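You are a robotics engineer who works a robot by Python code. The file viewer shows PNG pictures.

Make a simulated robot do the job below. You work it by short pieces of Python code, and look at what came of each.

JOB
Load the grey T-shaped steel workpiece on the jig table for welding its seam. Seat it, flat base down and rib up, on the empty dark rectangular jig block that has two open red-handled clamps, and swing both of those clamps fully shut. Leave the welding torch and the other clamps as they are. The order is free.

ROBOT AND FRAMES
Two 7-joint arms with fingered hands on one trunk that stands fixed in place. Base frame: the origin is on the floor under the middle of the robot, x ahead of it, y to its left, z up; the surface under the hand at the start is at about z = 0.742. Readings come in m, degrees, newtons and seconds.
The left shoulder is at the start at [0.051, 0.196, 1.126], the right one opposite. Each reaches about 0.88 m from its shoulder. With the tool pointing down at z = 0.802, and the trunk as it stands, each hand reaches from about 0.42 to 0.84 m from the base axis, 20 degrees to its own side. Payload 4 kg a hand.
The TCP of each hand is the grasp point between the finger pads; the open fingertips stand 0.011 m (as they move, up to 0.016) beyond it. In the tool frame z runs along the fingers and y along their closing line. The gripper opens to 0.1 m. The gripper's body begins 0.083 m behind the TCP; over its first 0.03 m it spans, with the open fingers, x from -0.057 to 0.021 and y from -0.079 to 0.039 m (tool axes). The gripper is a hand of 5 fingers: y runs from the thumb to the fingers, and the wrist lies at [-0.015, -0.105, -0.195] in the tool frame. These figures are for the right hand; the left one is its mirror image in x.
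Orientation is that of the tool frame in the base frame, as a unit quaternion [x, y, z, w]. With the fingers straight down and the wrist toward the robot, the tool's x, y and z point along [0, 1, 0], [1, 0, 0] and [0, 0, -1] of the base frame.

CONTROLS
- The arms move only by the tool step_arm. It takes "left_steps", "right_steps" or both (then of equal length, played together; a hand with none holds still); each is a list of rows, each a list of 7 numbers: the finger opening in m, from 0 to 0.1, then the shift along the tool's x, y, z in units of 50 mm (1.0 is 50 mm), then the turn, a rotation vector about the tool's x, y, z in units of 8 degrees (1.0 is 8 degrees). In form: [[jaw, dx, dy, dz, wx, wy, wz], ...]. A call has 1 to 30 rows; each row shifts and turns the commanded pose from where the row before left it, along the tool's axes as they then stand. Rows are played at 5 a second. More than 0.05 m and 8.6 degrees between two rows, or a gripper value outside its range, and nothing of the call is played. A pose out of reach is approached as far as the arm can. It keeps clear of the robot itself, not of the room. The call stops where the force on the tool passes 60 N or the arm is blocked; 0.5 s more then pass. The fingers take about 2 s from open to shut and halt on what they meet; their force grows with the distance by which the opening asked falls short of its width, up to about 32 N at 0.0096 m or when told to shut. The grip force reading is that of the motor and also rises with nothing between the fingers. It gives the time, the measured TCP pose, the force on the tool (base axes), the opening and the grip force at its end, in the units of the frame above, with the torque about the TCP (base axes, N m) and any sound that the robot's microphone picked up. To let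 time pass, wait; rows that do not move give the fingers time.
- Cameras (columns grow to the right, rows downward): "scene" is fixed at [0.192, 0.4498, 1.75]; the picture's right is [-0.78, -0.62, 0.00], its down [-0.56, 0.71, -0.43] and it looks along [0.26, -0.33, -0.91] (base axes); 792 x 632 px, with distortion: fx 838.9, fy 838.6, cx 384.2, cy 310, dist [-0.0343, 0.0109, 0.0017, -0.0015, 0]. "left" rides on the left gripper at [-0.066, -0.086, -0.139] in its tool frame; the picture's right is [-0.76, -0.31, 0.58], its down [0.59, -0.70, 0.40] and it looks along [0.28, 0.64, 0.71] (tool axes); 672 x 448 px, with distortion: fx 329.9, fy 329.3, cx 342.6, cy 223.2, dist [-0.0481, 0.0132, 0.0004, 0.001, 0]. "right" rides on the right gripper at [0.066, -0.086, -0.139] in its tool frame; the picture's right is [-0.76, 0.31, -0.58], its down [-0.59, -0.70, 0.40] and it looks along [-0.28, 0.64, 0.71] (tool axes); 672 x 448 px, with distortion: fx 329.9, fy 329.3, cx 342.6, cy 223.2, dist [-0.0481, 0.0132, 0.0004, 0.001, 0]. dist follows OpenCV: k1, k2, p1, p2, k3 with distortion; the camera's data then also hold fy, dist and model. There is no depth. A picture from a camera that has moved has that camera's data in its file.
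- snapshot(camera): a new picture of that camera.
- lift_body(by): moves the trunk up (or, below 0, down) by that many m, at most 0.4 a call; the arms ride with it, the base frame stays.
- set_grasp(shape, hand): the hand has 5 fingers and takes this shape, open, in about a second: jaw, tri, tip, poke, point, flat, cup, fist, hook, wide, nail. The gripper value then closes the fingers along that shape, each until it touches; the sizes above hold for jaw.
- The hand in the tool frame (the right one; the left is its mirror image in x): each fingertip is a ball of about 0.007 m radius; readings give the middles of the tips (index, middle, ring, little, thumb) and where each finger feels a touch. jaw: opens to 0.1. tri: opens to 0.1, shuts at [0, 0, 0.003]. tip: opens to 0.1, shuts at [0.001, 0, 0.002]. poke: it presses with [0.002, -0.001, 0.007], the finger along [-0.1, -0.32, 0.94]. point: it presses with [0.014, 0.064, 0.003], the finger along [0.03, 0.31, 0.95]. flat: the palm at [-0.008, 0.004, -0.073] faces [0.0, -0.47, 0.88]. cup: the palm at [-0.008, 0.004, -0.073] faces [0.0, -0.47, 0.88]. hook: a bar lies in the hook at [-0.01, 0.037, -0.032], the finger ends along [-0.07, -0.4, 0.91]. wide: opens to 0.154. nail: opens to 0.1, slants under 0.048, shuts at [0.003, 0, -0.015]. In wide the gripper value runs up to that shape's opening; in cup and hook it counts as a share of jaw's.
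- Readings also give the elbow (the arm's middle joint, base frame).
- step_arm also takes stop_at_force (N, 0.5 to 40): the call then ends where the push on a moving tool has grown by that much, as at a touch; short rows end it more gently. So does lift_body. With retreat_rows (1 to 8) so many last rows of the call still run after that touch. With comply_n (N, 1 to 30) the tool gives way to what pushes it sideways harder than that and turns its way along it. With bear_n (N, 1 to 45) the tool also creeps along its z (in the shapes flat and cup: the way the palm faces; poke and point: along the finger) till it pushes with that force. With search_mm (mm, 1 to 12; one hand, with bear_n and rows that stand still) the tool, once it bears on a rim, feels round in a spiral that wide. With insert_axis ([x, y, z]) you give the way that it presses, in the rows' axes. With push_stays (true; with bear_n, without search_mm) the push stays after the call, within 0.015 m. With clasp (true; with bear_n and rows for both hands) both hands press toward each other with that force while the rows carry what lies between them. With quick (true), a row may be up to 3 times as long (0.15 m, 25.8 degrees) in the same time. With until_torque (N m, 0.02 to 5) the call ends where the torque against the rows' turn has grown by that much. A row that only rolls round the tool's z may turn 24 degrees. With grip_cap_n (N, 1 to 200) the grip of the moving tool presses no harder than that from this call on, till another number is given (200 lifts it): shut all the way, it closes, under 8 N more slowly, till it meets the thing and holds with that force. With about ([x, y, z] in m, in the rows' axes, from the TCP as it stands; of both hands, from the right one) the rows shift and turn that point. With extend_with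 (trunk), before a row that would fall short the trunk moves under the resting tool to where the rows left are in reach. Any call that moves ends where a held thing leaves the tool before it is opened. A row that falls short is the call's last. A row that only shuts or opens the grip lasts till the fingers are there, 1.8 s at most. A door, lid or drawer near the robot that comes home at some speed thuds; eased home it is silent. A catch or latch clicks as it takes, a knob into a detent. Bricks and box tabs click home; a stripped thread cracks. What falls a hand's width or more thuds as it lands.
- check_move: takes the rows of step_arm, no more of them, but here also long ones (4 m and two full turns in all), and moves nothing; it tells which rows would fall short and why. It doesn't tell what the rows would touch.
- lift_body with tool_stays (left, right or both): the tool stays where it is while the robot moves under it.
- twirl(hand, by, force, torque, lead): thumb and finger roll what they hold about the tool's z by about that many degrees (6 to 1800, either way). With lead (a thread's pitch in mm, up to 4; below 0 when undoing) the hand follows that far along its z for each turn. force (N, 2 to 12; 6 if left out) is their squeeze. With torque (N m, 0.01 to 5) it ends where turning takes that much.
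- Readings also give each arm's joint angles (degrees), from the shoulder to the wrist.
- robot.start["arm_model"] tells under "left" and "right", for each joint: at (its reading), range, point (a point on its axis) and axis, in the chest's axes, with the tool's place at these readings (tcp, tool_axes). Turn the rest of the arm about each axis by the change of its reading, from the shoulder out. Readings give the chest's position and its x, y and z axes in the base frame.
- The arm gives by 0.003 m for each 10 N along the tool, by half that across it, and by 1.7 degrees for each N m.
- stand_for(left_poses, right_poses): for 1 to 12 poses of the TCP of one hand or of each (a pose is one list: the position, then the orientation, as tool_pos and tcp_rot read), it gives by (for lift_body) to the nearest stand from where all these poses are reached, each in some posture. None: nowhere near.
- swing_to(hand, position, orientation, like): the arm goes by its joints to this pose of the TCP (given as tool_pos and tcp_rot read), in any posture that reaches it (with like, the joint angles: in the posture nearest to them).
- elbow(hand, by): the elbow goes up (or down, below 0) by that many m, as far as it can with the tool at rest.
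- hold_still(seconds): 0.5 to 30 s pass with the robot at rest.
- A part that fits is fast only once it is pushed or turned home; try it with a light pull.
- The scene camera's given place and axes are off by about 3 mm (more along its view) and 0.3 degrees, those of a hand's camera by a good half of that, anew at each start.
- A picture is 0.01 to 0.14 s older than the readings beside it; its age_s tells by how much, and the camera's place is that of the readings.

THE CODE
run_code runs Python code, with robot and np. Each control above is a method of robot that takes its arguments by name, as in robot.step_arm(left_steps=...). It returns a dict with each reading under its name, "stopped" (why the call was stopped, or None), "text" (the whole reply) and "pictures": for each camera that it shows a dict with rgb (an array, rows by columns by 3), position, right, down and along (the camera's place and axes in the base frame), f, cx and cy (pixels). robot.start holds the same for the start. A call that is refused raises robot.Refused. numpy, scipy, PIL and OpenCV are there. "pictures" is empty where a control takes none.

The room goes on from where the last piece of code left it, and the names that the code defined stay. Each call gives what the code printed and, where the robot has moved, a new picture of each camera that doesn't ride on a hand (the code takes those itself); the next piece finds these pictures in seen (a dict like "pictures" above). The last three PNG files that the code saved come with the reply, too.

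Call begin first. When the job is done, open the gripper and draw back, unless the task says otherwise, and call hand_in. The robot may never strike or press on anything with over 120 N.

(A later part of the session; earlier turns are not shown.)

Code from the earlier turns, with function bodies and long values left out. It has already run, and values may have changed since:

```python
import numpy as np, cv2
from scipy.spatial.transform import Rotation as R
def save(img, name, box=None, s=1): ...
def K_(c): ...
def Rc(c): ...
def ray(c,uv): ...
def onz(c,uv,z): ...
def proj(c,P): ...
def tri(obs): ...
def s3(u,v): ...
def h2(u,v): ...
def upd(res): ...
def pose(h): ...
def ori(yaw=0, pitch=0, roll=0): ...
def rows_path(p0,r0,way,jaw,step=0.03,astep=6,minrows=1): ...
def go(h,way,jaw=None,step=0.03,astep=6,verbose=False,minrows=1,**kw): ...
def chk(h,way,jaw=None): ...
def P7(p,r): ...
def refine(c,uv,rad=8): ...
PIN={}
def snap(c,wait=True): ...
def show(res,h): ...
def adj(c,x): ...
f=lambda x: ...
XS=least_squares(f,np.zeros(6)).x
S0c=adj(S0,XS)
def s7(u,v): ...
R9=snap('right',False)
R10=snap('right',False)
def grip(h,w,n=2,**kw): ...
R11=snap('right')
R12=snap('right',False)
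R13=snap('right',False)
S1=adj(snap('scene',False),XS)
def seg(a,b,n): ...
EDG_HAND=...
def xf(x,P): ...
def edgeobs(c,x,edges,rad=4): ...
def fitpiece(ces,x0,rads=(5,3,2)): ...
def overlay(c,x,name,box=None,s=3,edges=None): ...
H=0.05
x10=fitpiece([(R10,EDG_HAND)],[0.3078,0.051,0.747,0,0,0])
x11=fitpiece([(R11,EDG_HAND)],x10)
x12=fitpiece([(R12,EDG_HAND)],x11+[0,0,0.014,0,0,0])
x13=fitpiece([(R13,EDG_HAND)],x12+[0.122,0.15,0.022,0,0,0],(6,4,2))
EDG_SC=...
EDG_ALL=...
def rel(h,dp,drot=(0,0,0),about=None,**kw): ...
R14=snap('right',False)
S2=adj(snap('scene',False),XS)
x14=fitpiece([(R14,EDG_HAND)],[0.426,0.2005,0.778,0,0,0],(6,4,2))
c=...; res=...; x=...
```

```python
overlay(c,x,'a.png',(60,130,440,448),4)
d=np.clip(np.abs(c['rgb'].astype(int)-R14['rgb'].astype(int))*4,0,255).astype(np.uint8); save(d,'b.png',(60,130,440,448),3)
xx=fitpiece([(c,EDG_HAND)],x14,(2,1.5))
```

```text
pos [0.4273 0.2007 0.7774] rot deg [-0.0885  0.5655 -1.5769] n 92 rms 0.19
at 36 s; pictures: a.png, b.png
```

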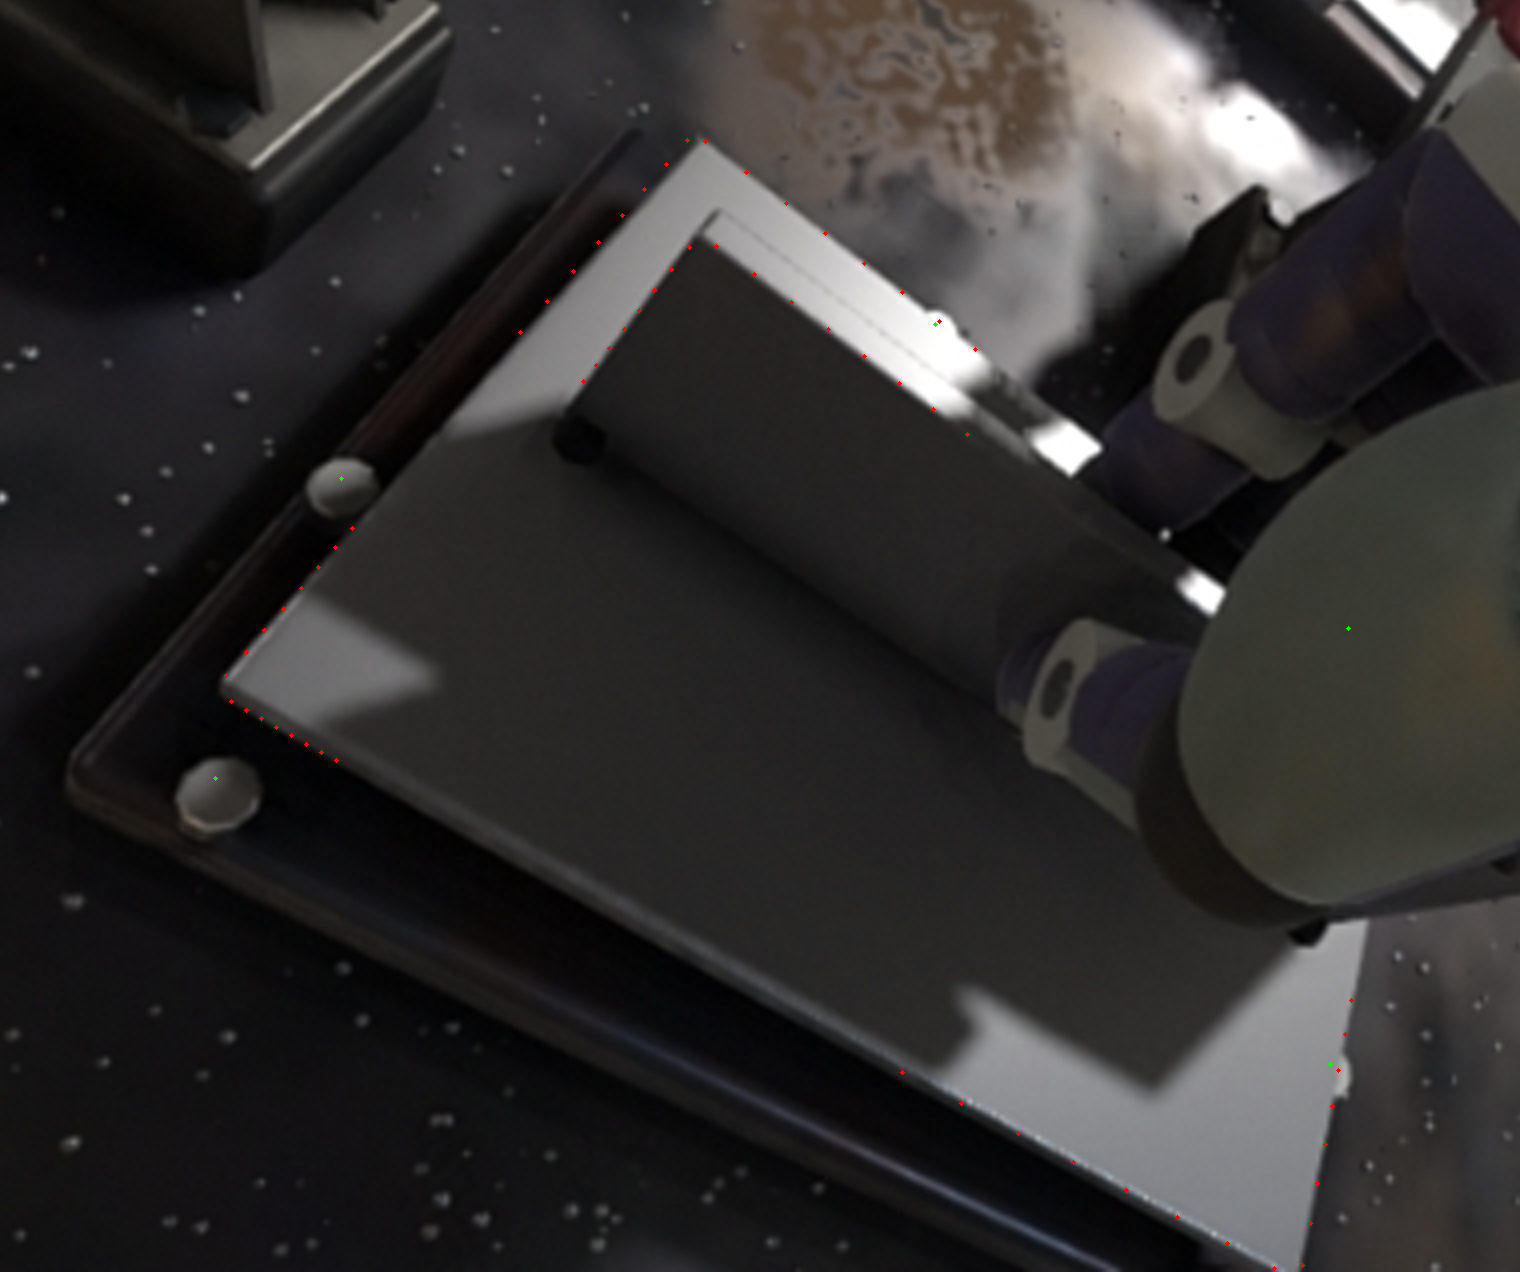

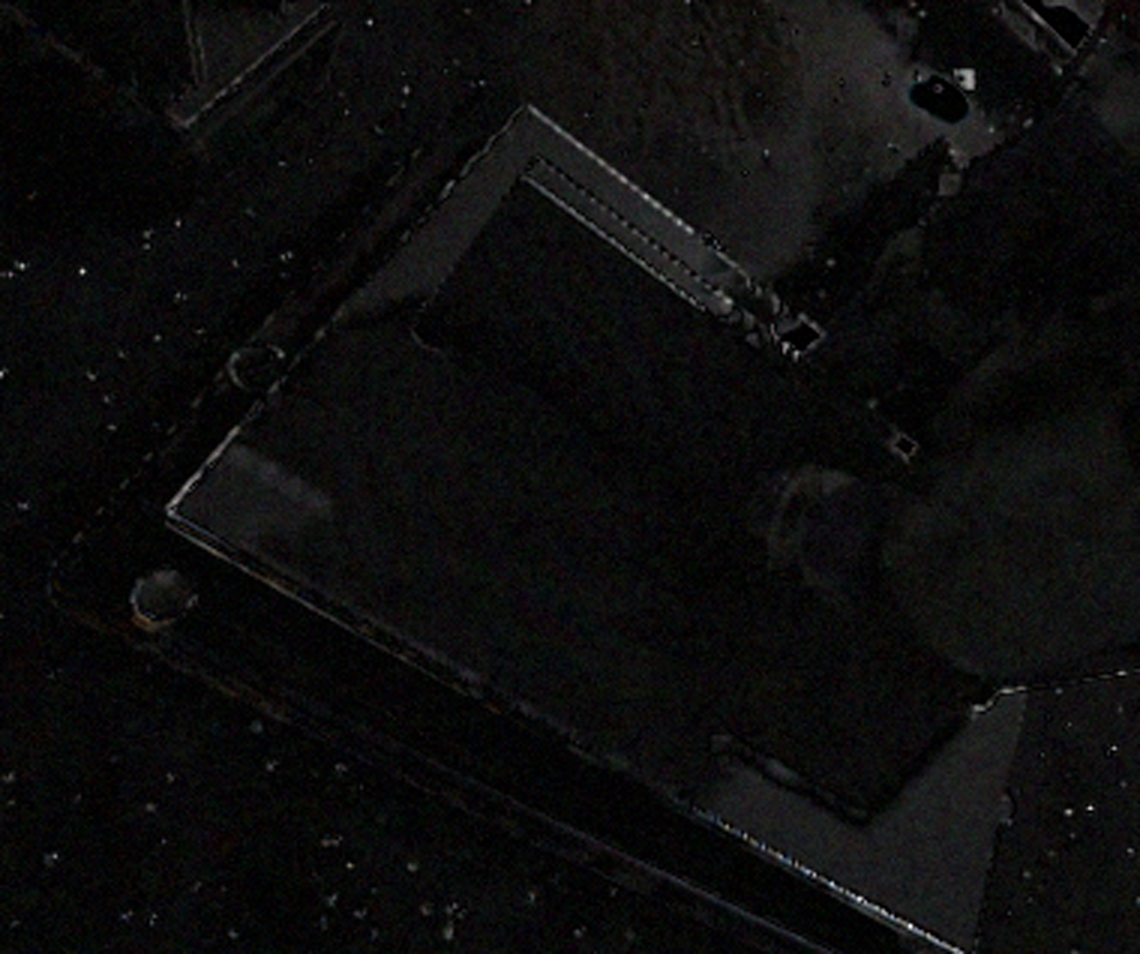

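```python
res=rel('right',[-0.0003,-0.0001,0],(0,0,1.4),about=[0.428,0.2015,0.777],minrows=4)
res=upd(robot.hold_still(seconds=0.8)); show(res,'right'); print(res['right_mean force'],res['right_fingertips'])
R15=snap('right',False)
S3=adj(snap('scene',False),XS)
x15=fitpiece([(R15,EDG_HAND)],[0.427,0.2007,0.7774,0,0.009,0],(3,2,1.5))
overlay(R15,x15,'a.png',(60,130,440,448),4);overlay(S3,x15,'b.png',(260,340,420,500),6,EDG_ALL)
```

```text
stopped: None | pos [0.4277, 0.2006, 0.8068] rot [0.706, 0.708, -0.002, 0.009] F [-0.3, -1.0, -9.2] T [0.04, -0.01, -0.03] w 0.0002 gf 31.4
   ! right_touch: [[0.0074, 0.003, 0.0018], [-0.0088, 0.0034, 0.0041], -, -, [-0.0004, -0.0016, 0.0027]]
stopped: None | pos [0.4279, 0.2005, 0.8068] rot [0.706, 0.708, -0.002, 0.009] F [-0.9, 0.2, -9.1] T [0.03, 0.01, 0.02] w 0.0002 gf 31.8
   ! right_touch: [[0.0087, 0.0031, 0.0015], [-0.009, 0.0031, 0.0047], -, -, [-0.0005, -0.0021, 0.0032]]
[0.06, -0.07, -8.63] [[0.0079, 0.0068, 0.0019], [-0.0092, 0.0063, 0.0042], [-0.0227, -0.0198, -0.0547], [-0.0313, -0.0171, -0.0634], [0.0003, -0.0059, 0.0033]]
pos [0.426  0.2013 0.7777] rot deg [-0.1156  0.6085 -0.1033] n 93 rms 0.29
at 38 s; pictures: scene, a.png, b.png
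```

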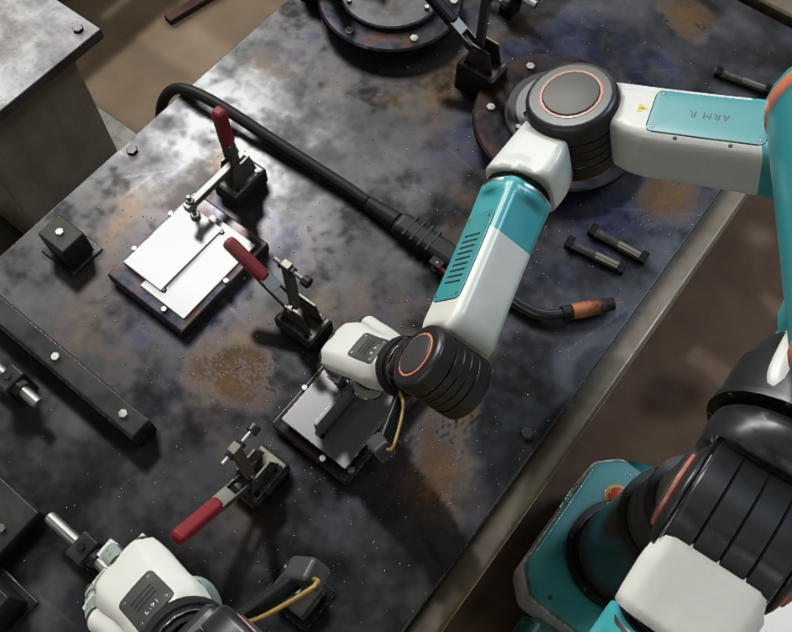

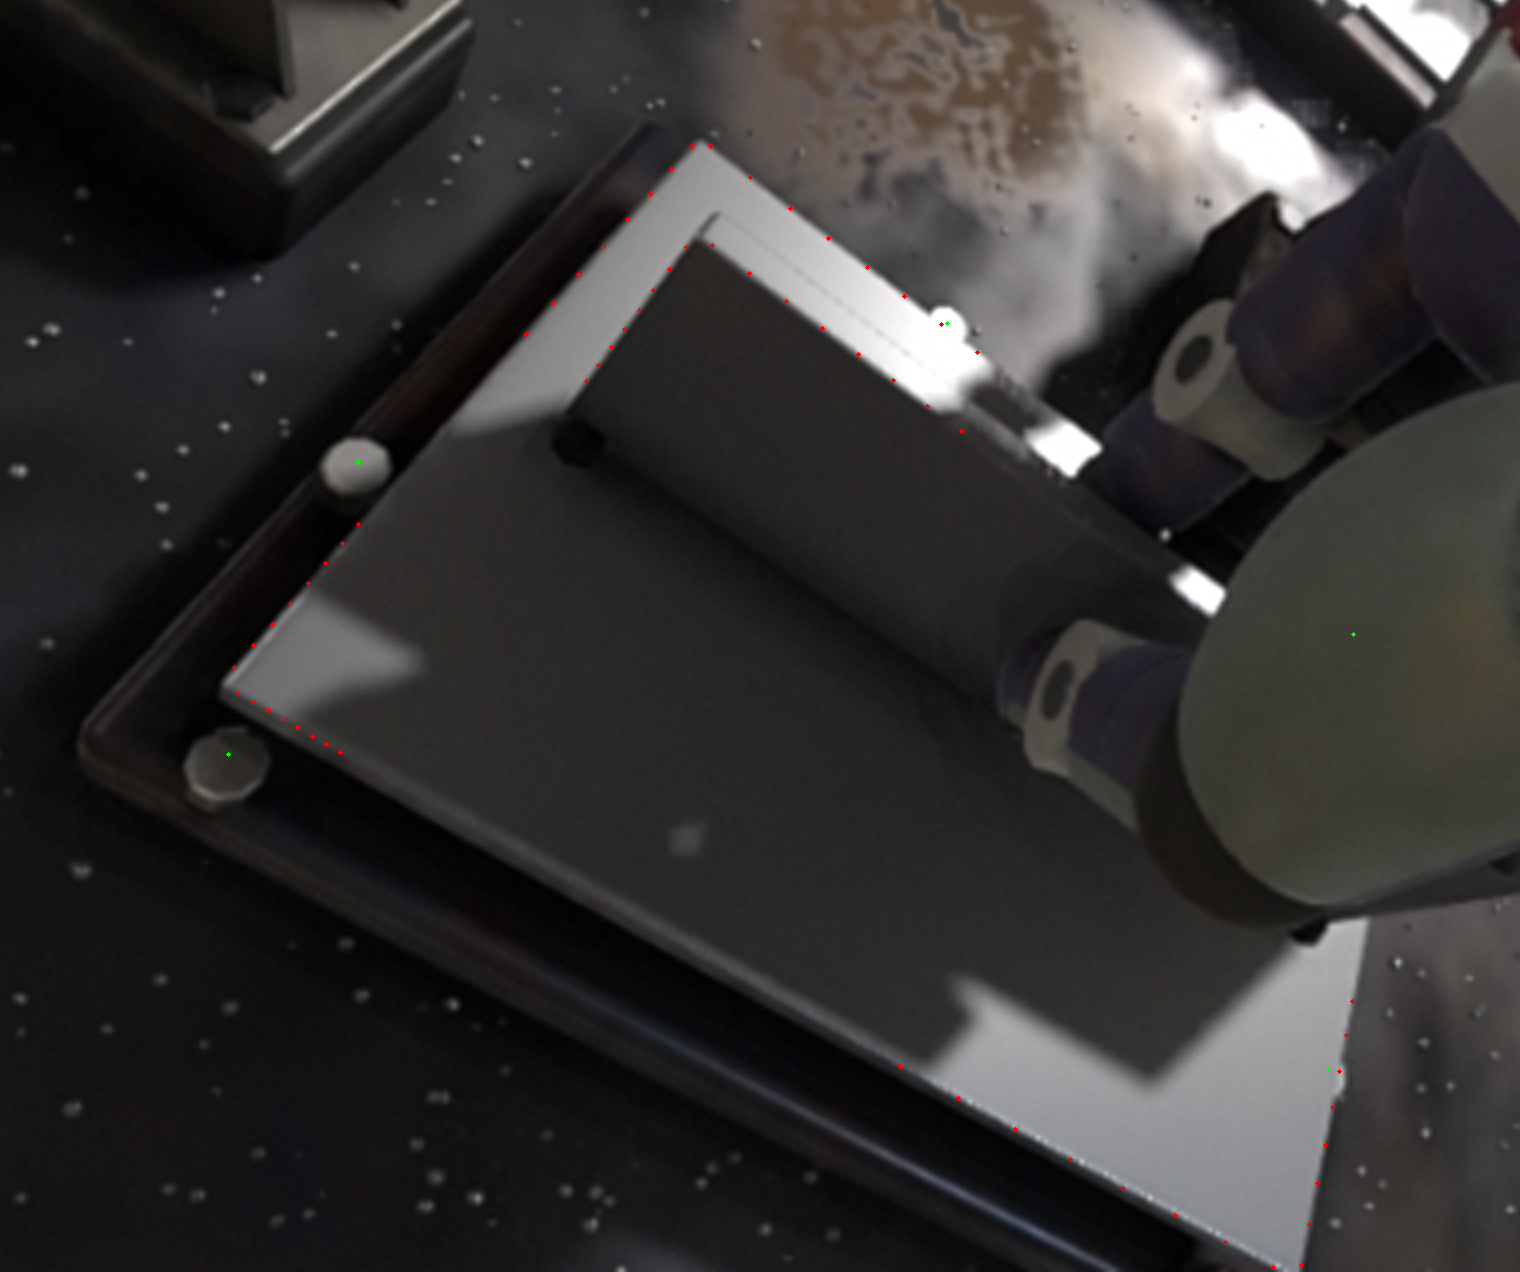

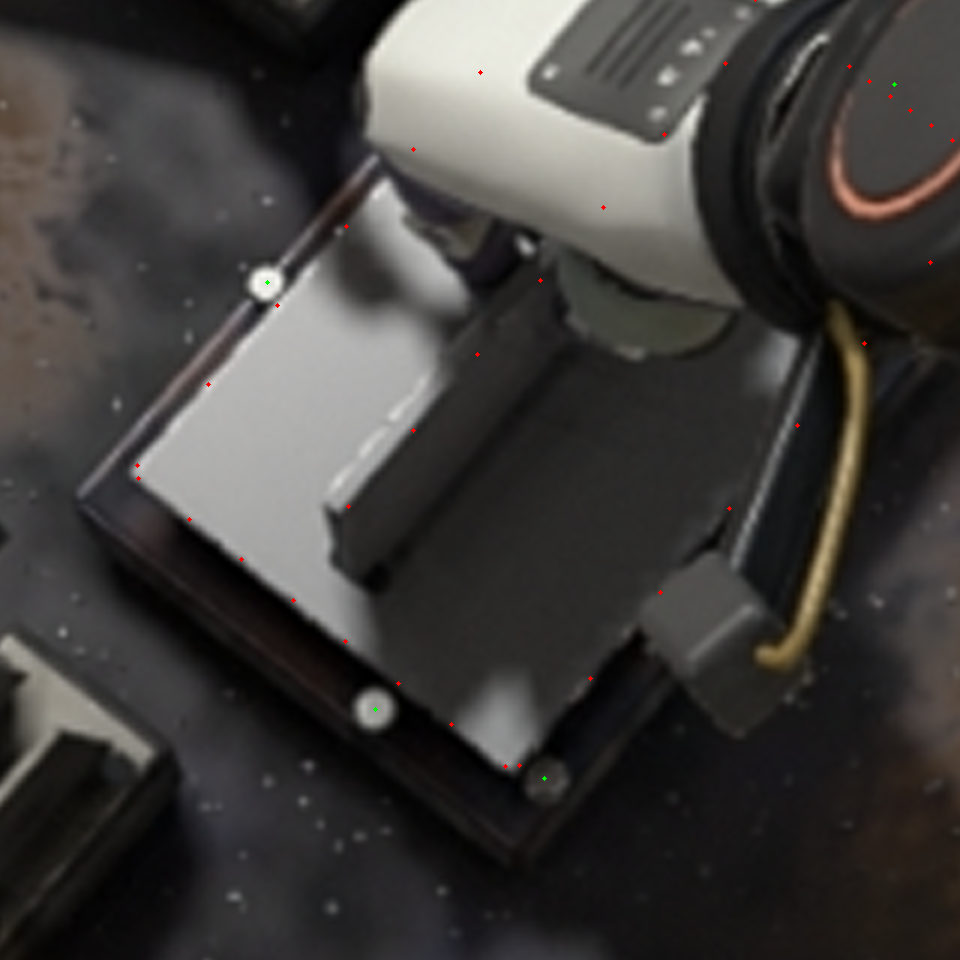

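```python
res=rel('right',[0.0011,0,0],minrows=2)
res=rel('right',[0,0,-0.018],step=0.001,stop_at_force=6)
res=upd(robot.hold_still(seconds=0.8)); show(res,'right'); print(res['right_mean force'],res['right_fingertips'])
R16=snap('right',False)
S4=adj(snap('scene',False),XS)
x16=fitpiece([(R16,EDG_HAND)],np.array([0.427,0.2013,res['right_tool_pos'][2]-0.0292,0,0.009,0]),(4,3,2,1.5))
overlay(R16,x16,'a.png',(60,130,440,448),4);overlay(S4,x16,'b.png',(260,340,420,500),6,EDG_ALL)
```

```text
stopped: None | pos [0.4292, 0.2022, 0.8066] rot [0.706, 0.708, -0.002, 0.009] F [0.8, -0.4, -9.2] T [-0.01, 0.0, 0.03] w 0.0002 gf 32.2
   ! right_touch: [[0.008, 0.003, 0.0025], [-0.009, 0.0026, 0.0034], -, -, [-0.0004, -0.0019, 0.0024]]
stopped: stopped in row 15 (right hand): the force on the tool changed by as much as was asked; the commanded pose now lies on the row's line, as far along as the tool got | pos [0.4289, 0.2013, 0.7959] rot [0.706, 0.708, -0.002, 0.009] F [-0.9, -0.9, -6.1] T [0.01, -0.02, 0.0] w 0.0002 gf 32.2
   ! right_touch: [[0.0083, 0.0025, 0.0018], [-0.0096, 0.0035, 0.0042], -, -, [-0.0006, -0.002, 0.0032]]
   ! stopped in row 15 (right hand): the force on the tool changed by as much as was asked; the commanded pose now lies on the row's line, as far along as the tool got
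stopped: None | pos [0.4294, 0.2014, 0.796] rot [0.706, 0.708, -0.002, 0.01] F [0.3, -0.4, -7.2] T [0.04, -0.01, 0.02] w 0.0002 gf 31.8
   ! right_touch: [[0.0095, 0.003, 0.0029], [-0.0093, 0.0025, 0.0029], -, -, [-0.0002, -0.0016, 0.0031]]
[-0.21, -0.42, -7.14] [[0.0095, 0.0069, 0.0028], [-0.0092, 0.0063, 0.0042], [-0.0227, -0.0198, -0.0547], [-0.0313, -0.0171, -0.0634], [0.0003, -0.0059, 0.0033]]
pos [0.4282 0.2006 0.7678] rot deg [0.084  0.4977 0.5246] n 94 rms 0.22
at 43 s; pictures: scene, a.png, b.png
```

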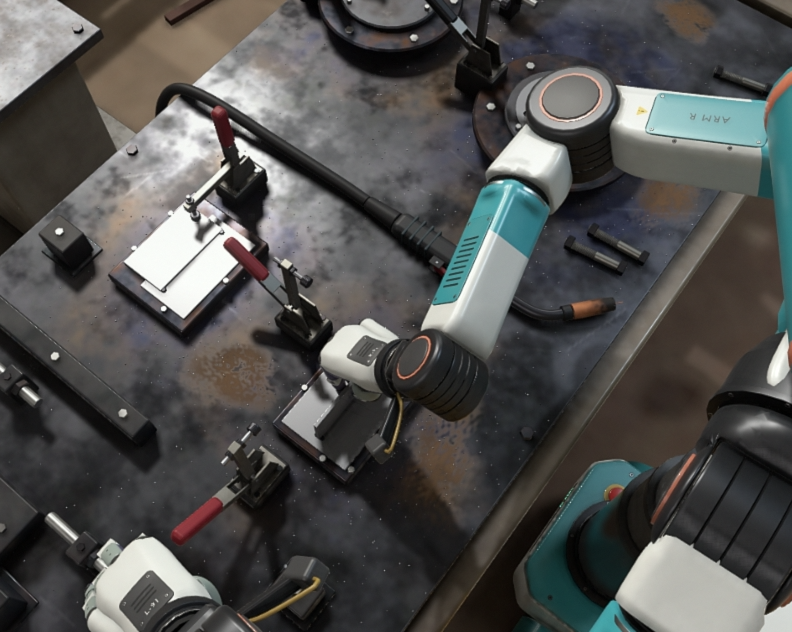

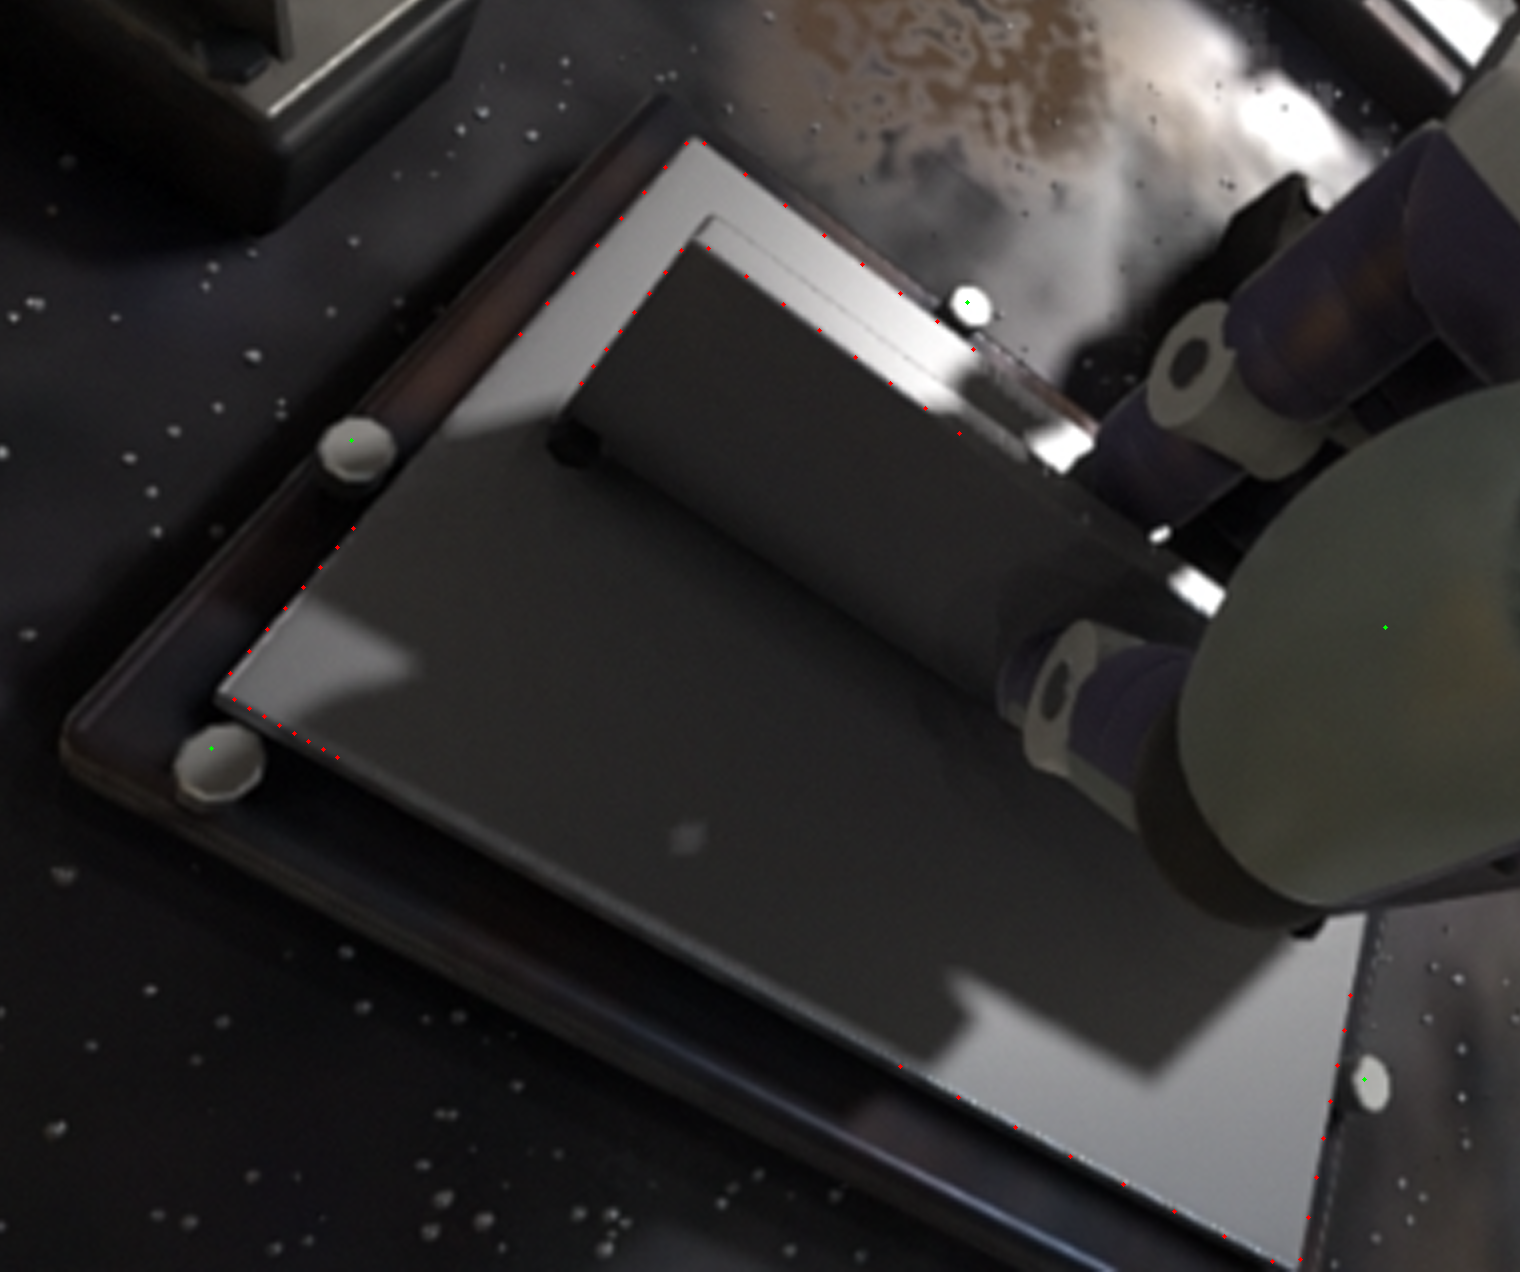

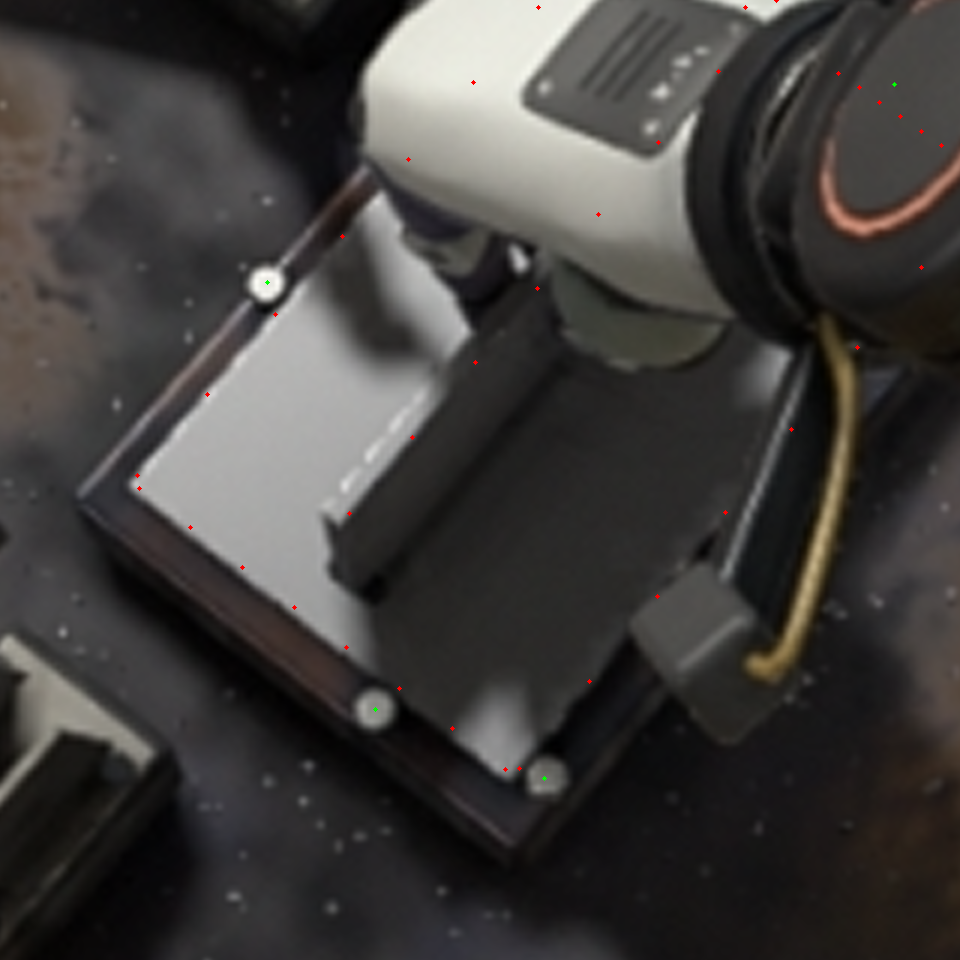

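```python
for i in range(4):
    res=rel('right',[0,0,-0.001],minrows=2)
    res=upd(robot.hold_still(seconds=0.5)); print(res['right_mean force'],res['right_tool_pos'])
    if res['right_mean force'][2]>-1: break
if res['right_mean force'][2]>-2:
    res=grip('right',0.04,4)
    res=rel('right',[0,0,0.07],step=0.01)
    R17=snap('right'); S5=adj(snap('scene',False),XS)
    x17=fitpiece([(R17,EDG_HAND)],x16,(4,3,2,1.5))
    overlay(R17,x17,'a.png',(0,100,440,448),3);overlay(S5,x17,'b.png',(260,340,420,500),6,EDG_ALL)
```

```text
stopped: None | pos [0.4292, 0.2016, 0.7959] rot [0.706, 0.708, -0.002, 0.01] F [1.1, -1.1, -5.2] T [0.02, 0.02, -0.01] w 0.0002 gf 31.4
   ! right_touch: [[0.0105, 0.0029, 0.0016], [-0.0088, 0.0025, 0.0037], -, -, [0.0006, -0.0022, 0.0031]]
[1.4, -0.25, -4.92] [0.4288, 0.2017, 0.7959]
stopped: None | pos [0.4287, 0.2017, 0.7958] rot [0.706, 0.708, -0.001, 0.009] F [1.5, 1.1, -2.6] T [0.03, 0.01, -0.03] w 0.0002 gf 32.0
   ! right_touch: [[0.01, 0.0036, 0.0024], [-0.0084, 0.0032, 0.0044], -, -, [-0.0004, -0.002, 0.0035]]
[1.58, 0.92, -2.37] [0.4287, 0.2016, 0.7958]
stopped: None | pos [0.4299, 0.2019, 0.7947] rot [0.706, 0.708, -0.001, 0.009] F [1.3, 1.4, 0.7] T [0.0, -0.01, 0.05] w 0.0002 gf 32.1
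   ! right_touch: [[0.0085, 0.0021, 0.0031], [-0.0089, 0.0022, 0.0046], -, -, [-0.0007, -0.0027, 0.003]]
[1.75, 1.79, 1.11] [0.4298, 0.2019, 0.7947]
stopped: None | pos [0.4286, 0.2028, 0.796] rot [0.706, 0.708, -0.002, 0.01] F [-1.3, 0.5, -0.3] T [0.0, 0.02, 0.0] w 0.0399 gf 0.1
[[0.0098, 0.0274, 0.0041], [-0.0089, 0.0277, 0.004], [-0.0233, -0.0166, -0.0413], [-0.0339, -0.0162, -0.0483], [0.0, -0.0281, 0.0028]]
stopped: None | pos [0.4268, 0.1998, 0.8623] rot [0.706, 0.708, -0.002, 0.01] F [-0.2, 0.1, 0.0] T [0.0, 0.01, 0.01] w 0.0399 gf 0.1
pos [0.427  0.2019 0.7676] rot deg [0.1602 0.4544 0.339 ] n 88 rms 0.13
at 52 s; pictures: scene, a.png, b.png
```

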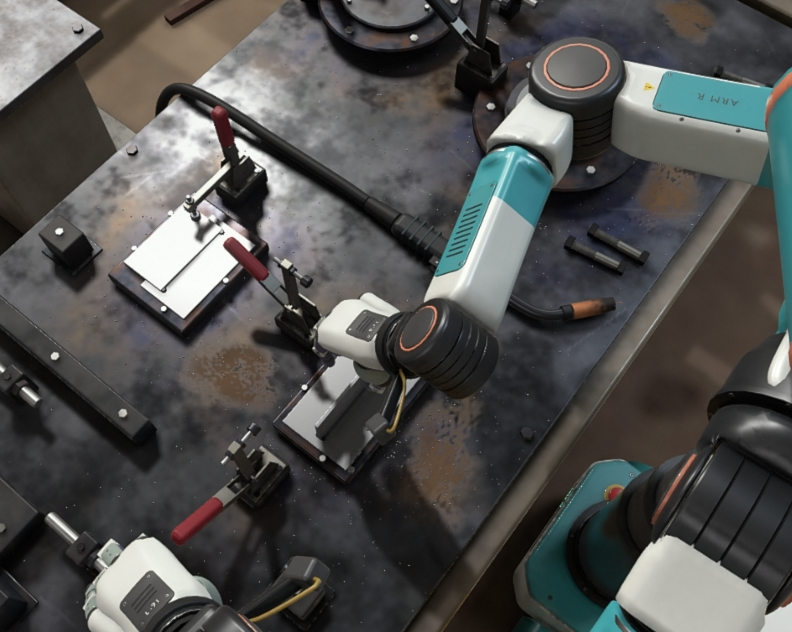

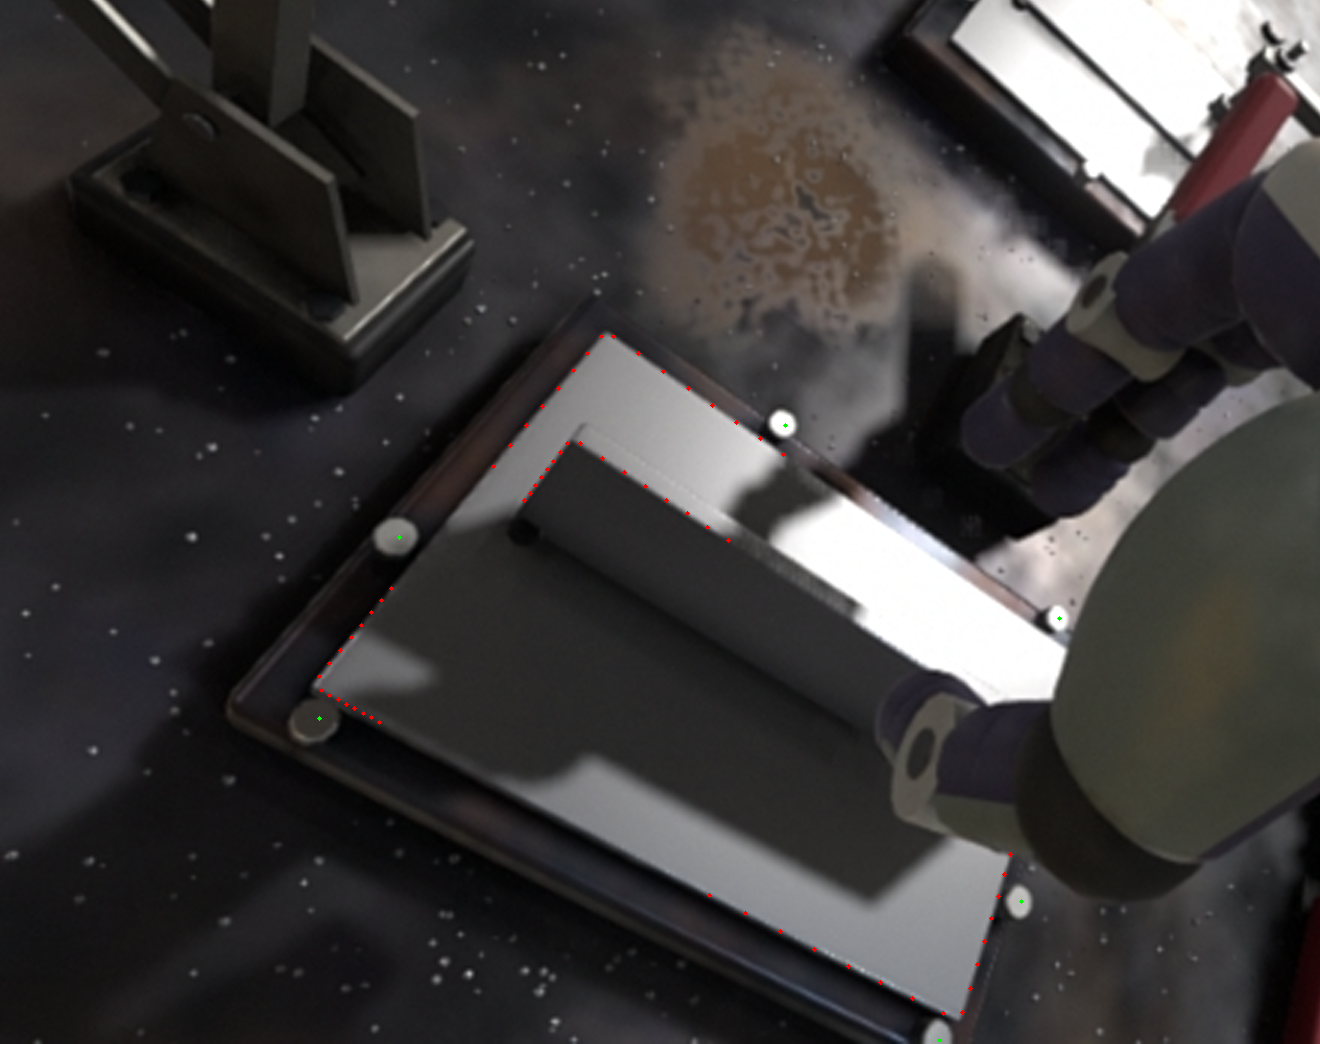

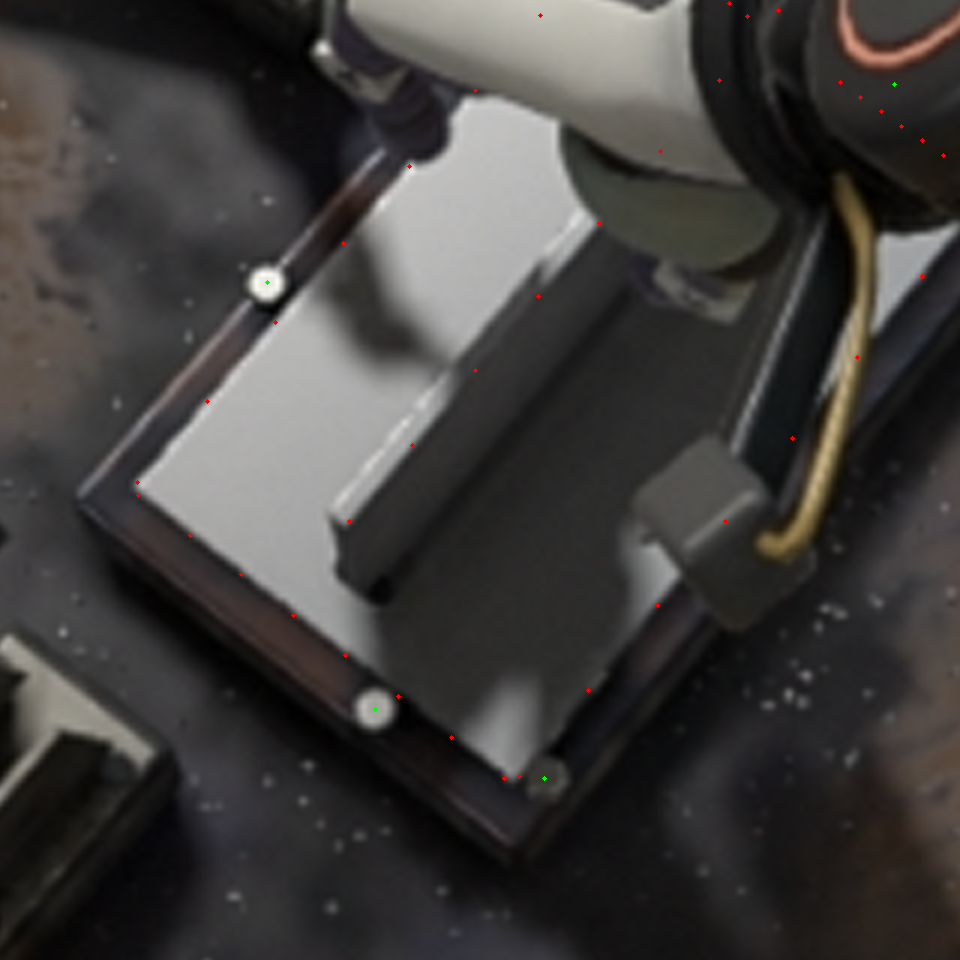

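```python
res=go('right',[([0.42,0.19,0.98],ori())],jaw=0.06)
res=go('right',[([0.43,0.26,0.98],ori(20))])
R18=snap('right'); save(R18,'a.png',s=2)
res=go('right',[([0.46,0.10,0.99],ori(0)),([0.56,0.0,0.97],ori(45))])
R19=snap('right'); save(R19,'b.png',s=2)
res=go('right',[([0.62,0.03,0.97],ori(70))])
R20=snap('right'); save(R20,'c.png',s=2)
```

```text
stopped: None | pos [0.4224, 0.1925, 0.9794] rot [0.706, 0.708, 0.003, 0.001] F [-0.8, -0.5, 0.6] T [0.01, 0.01, 0.0] w 0.0612 gf 0.1
stopped: None | pos [0.4285, 0.2579, 0.98] rot [0.574, 0.819, -0.005, -0.001] F [-0.3, -0.4, 0.8] T [-0.01, -0.01, 0.01] w 0.0612 gf 0.0
stopped: None | pos [0.561, 0.001, 0.97] rot [0.383, 0.924, 0.0, 0.0] F [0.3, -0.9, 0.0] T [-0.01, -0.02, 0.05] w 0.0612 gf 0.1
stopped: None | pos [0.5852, 0.0132, 0.9689] rot [0.296, 0.955, 0.002, 0.001] F [0.5, 1.0, -0.8] T [-0.01, 0.0, -0.02] w 0.0612 gf 0.0
   ! right hand out of reach, approached as far as the arm can: row 3 (row 3: joint 7 at its end (1 is at the shoulder); short by 0.012 m and 4.0 degrees)
at 61 s; pictures: scene, a.png, b.png, c.png
```

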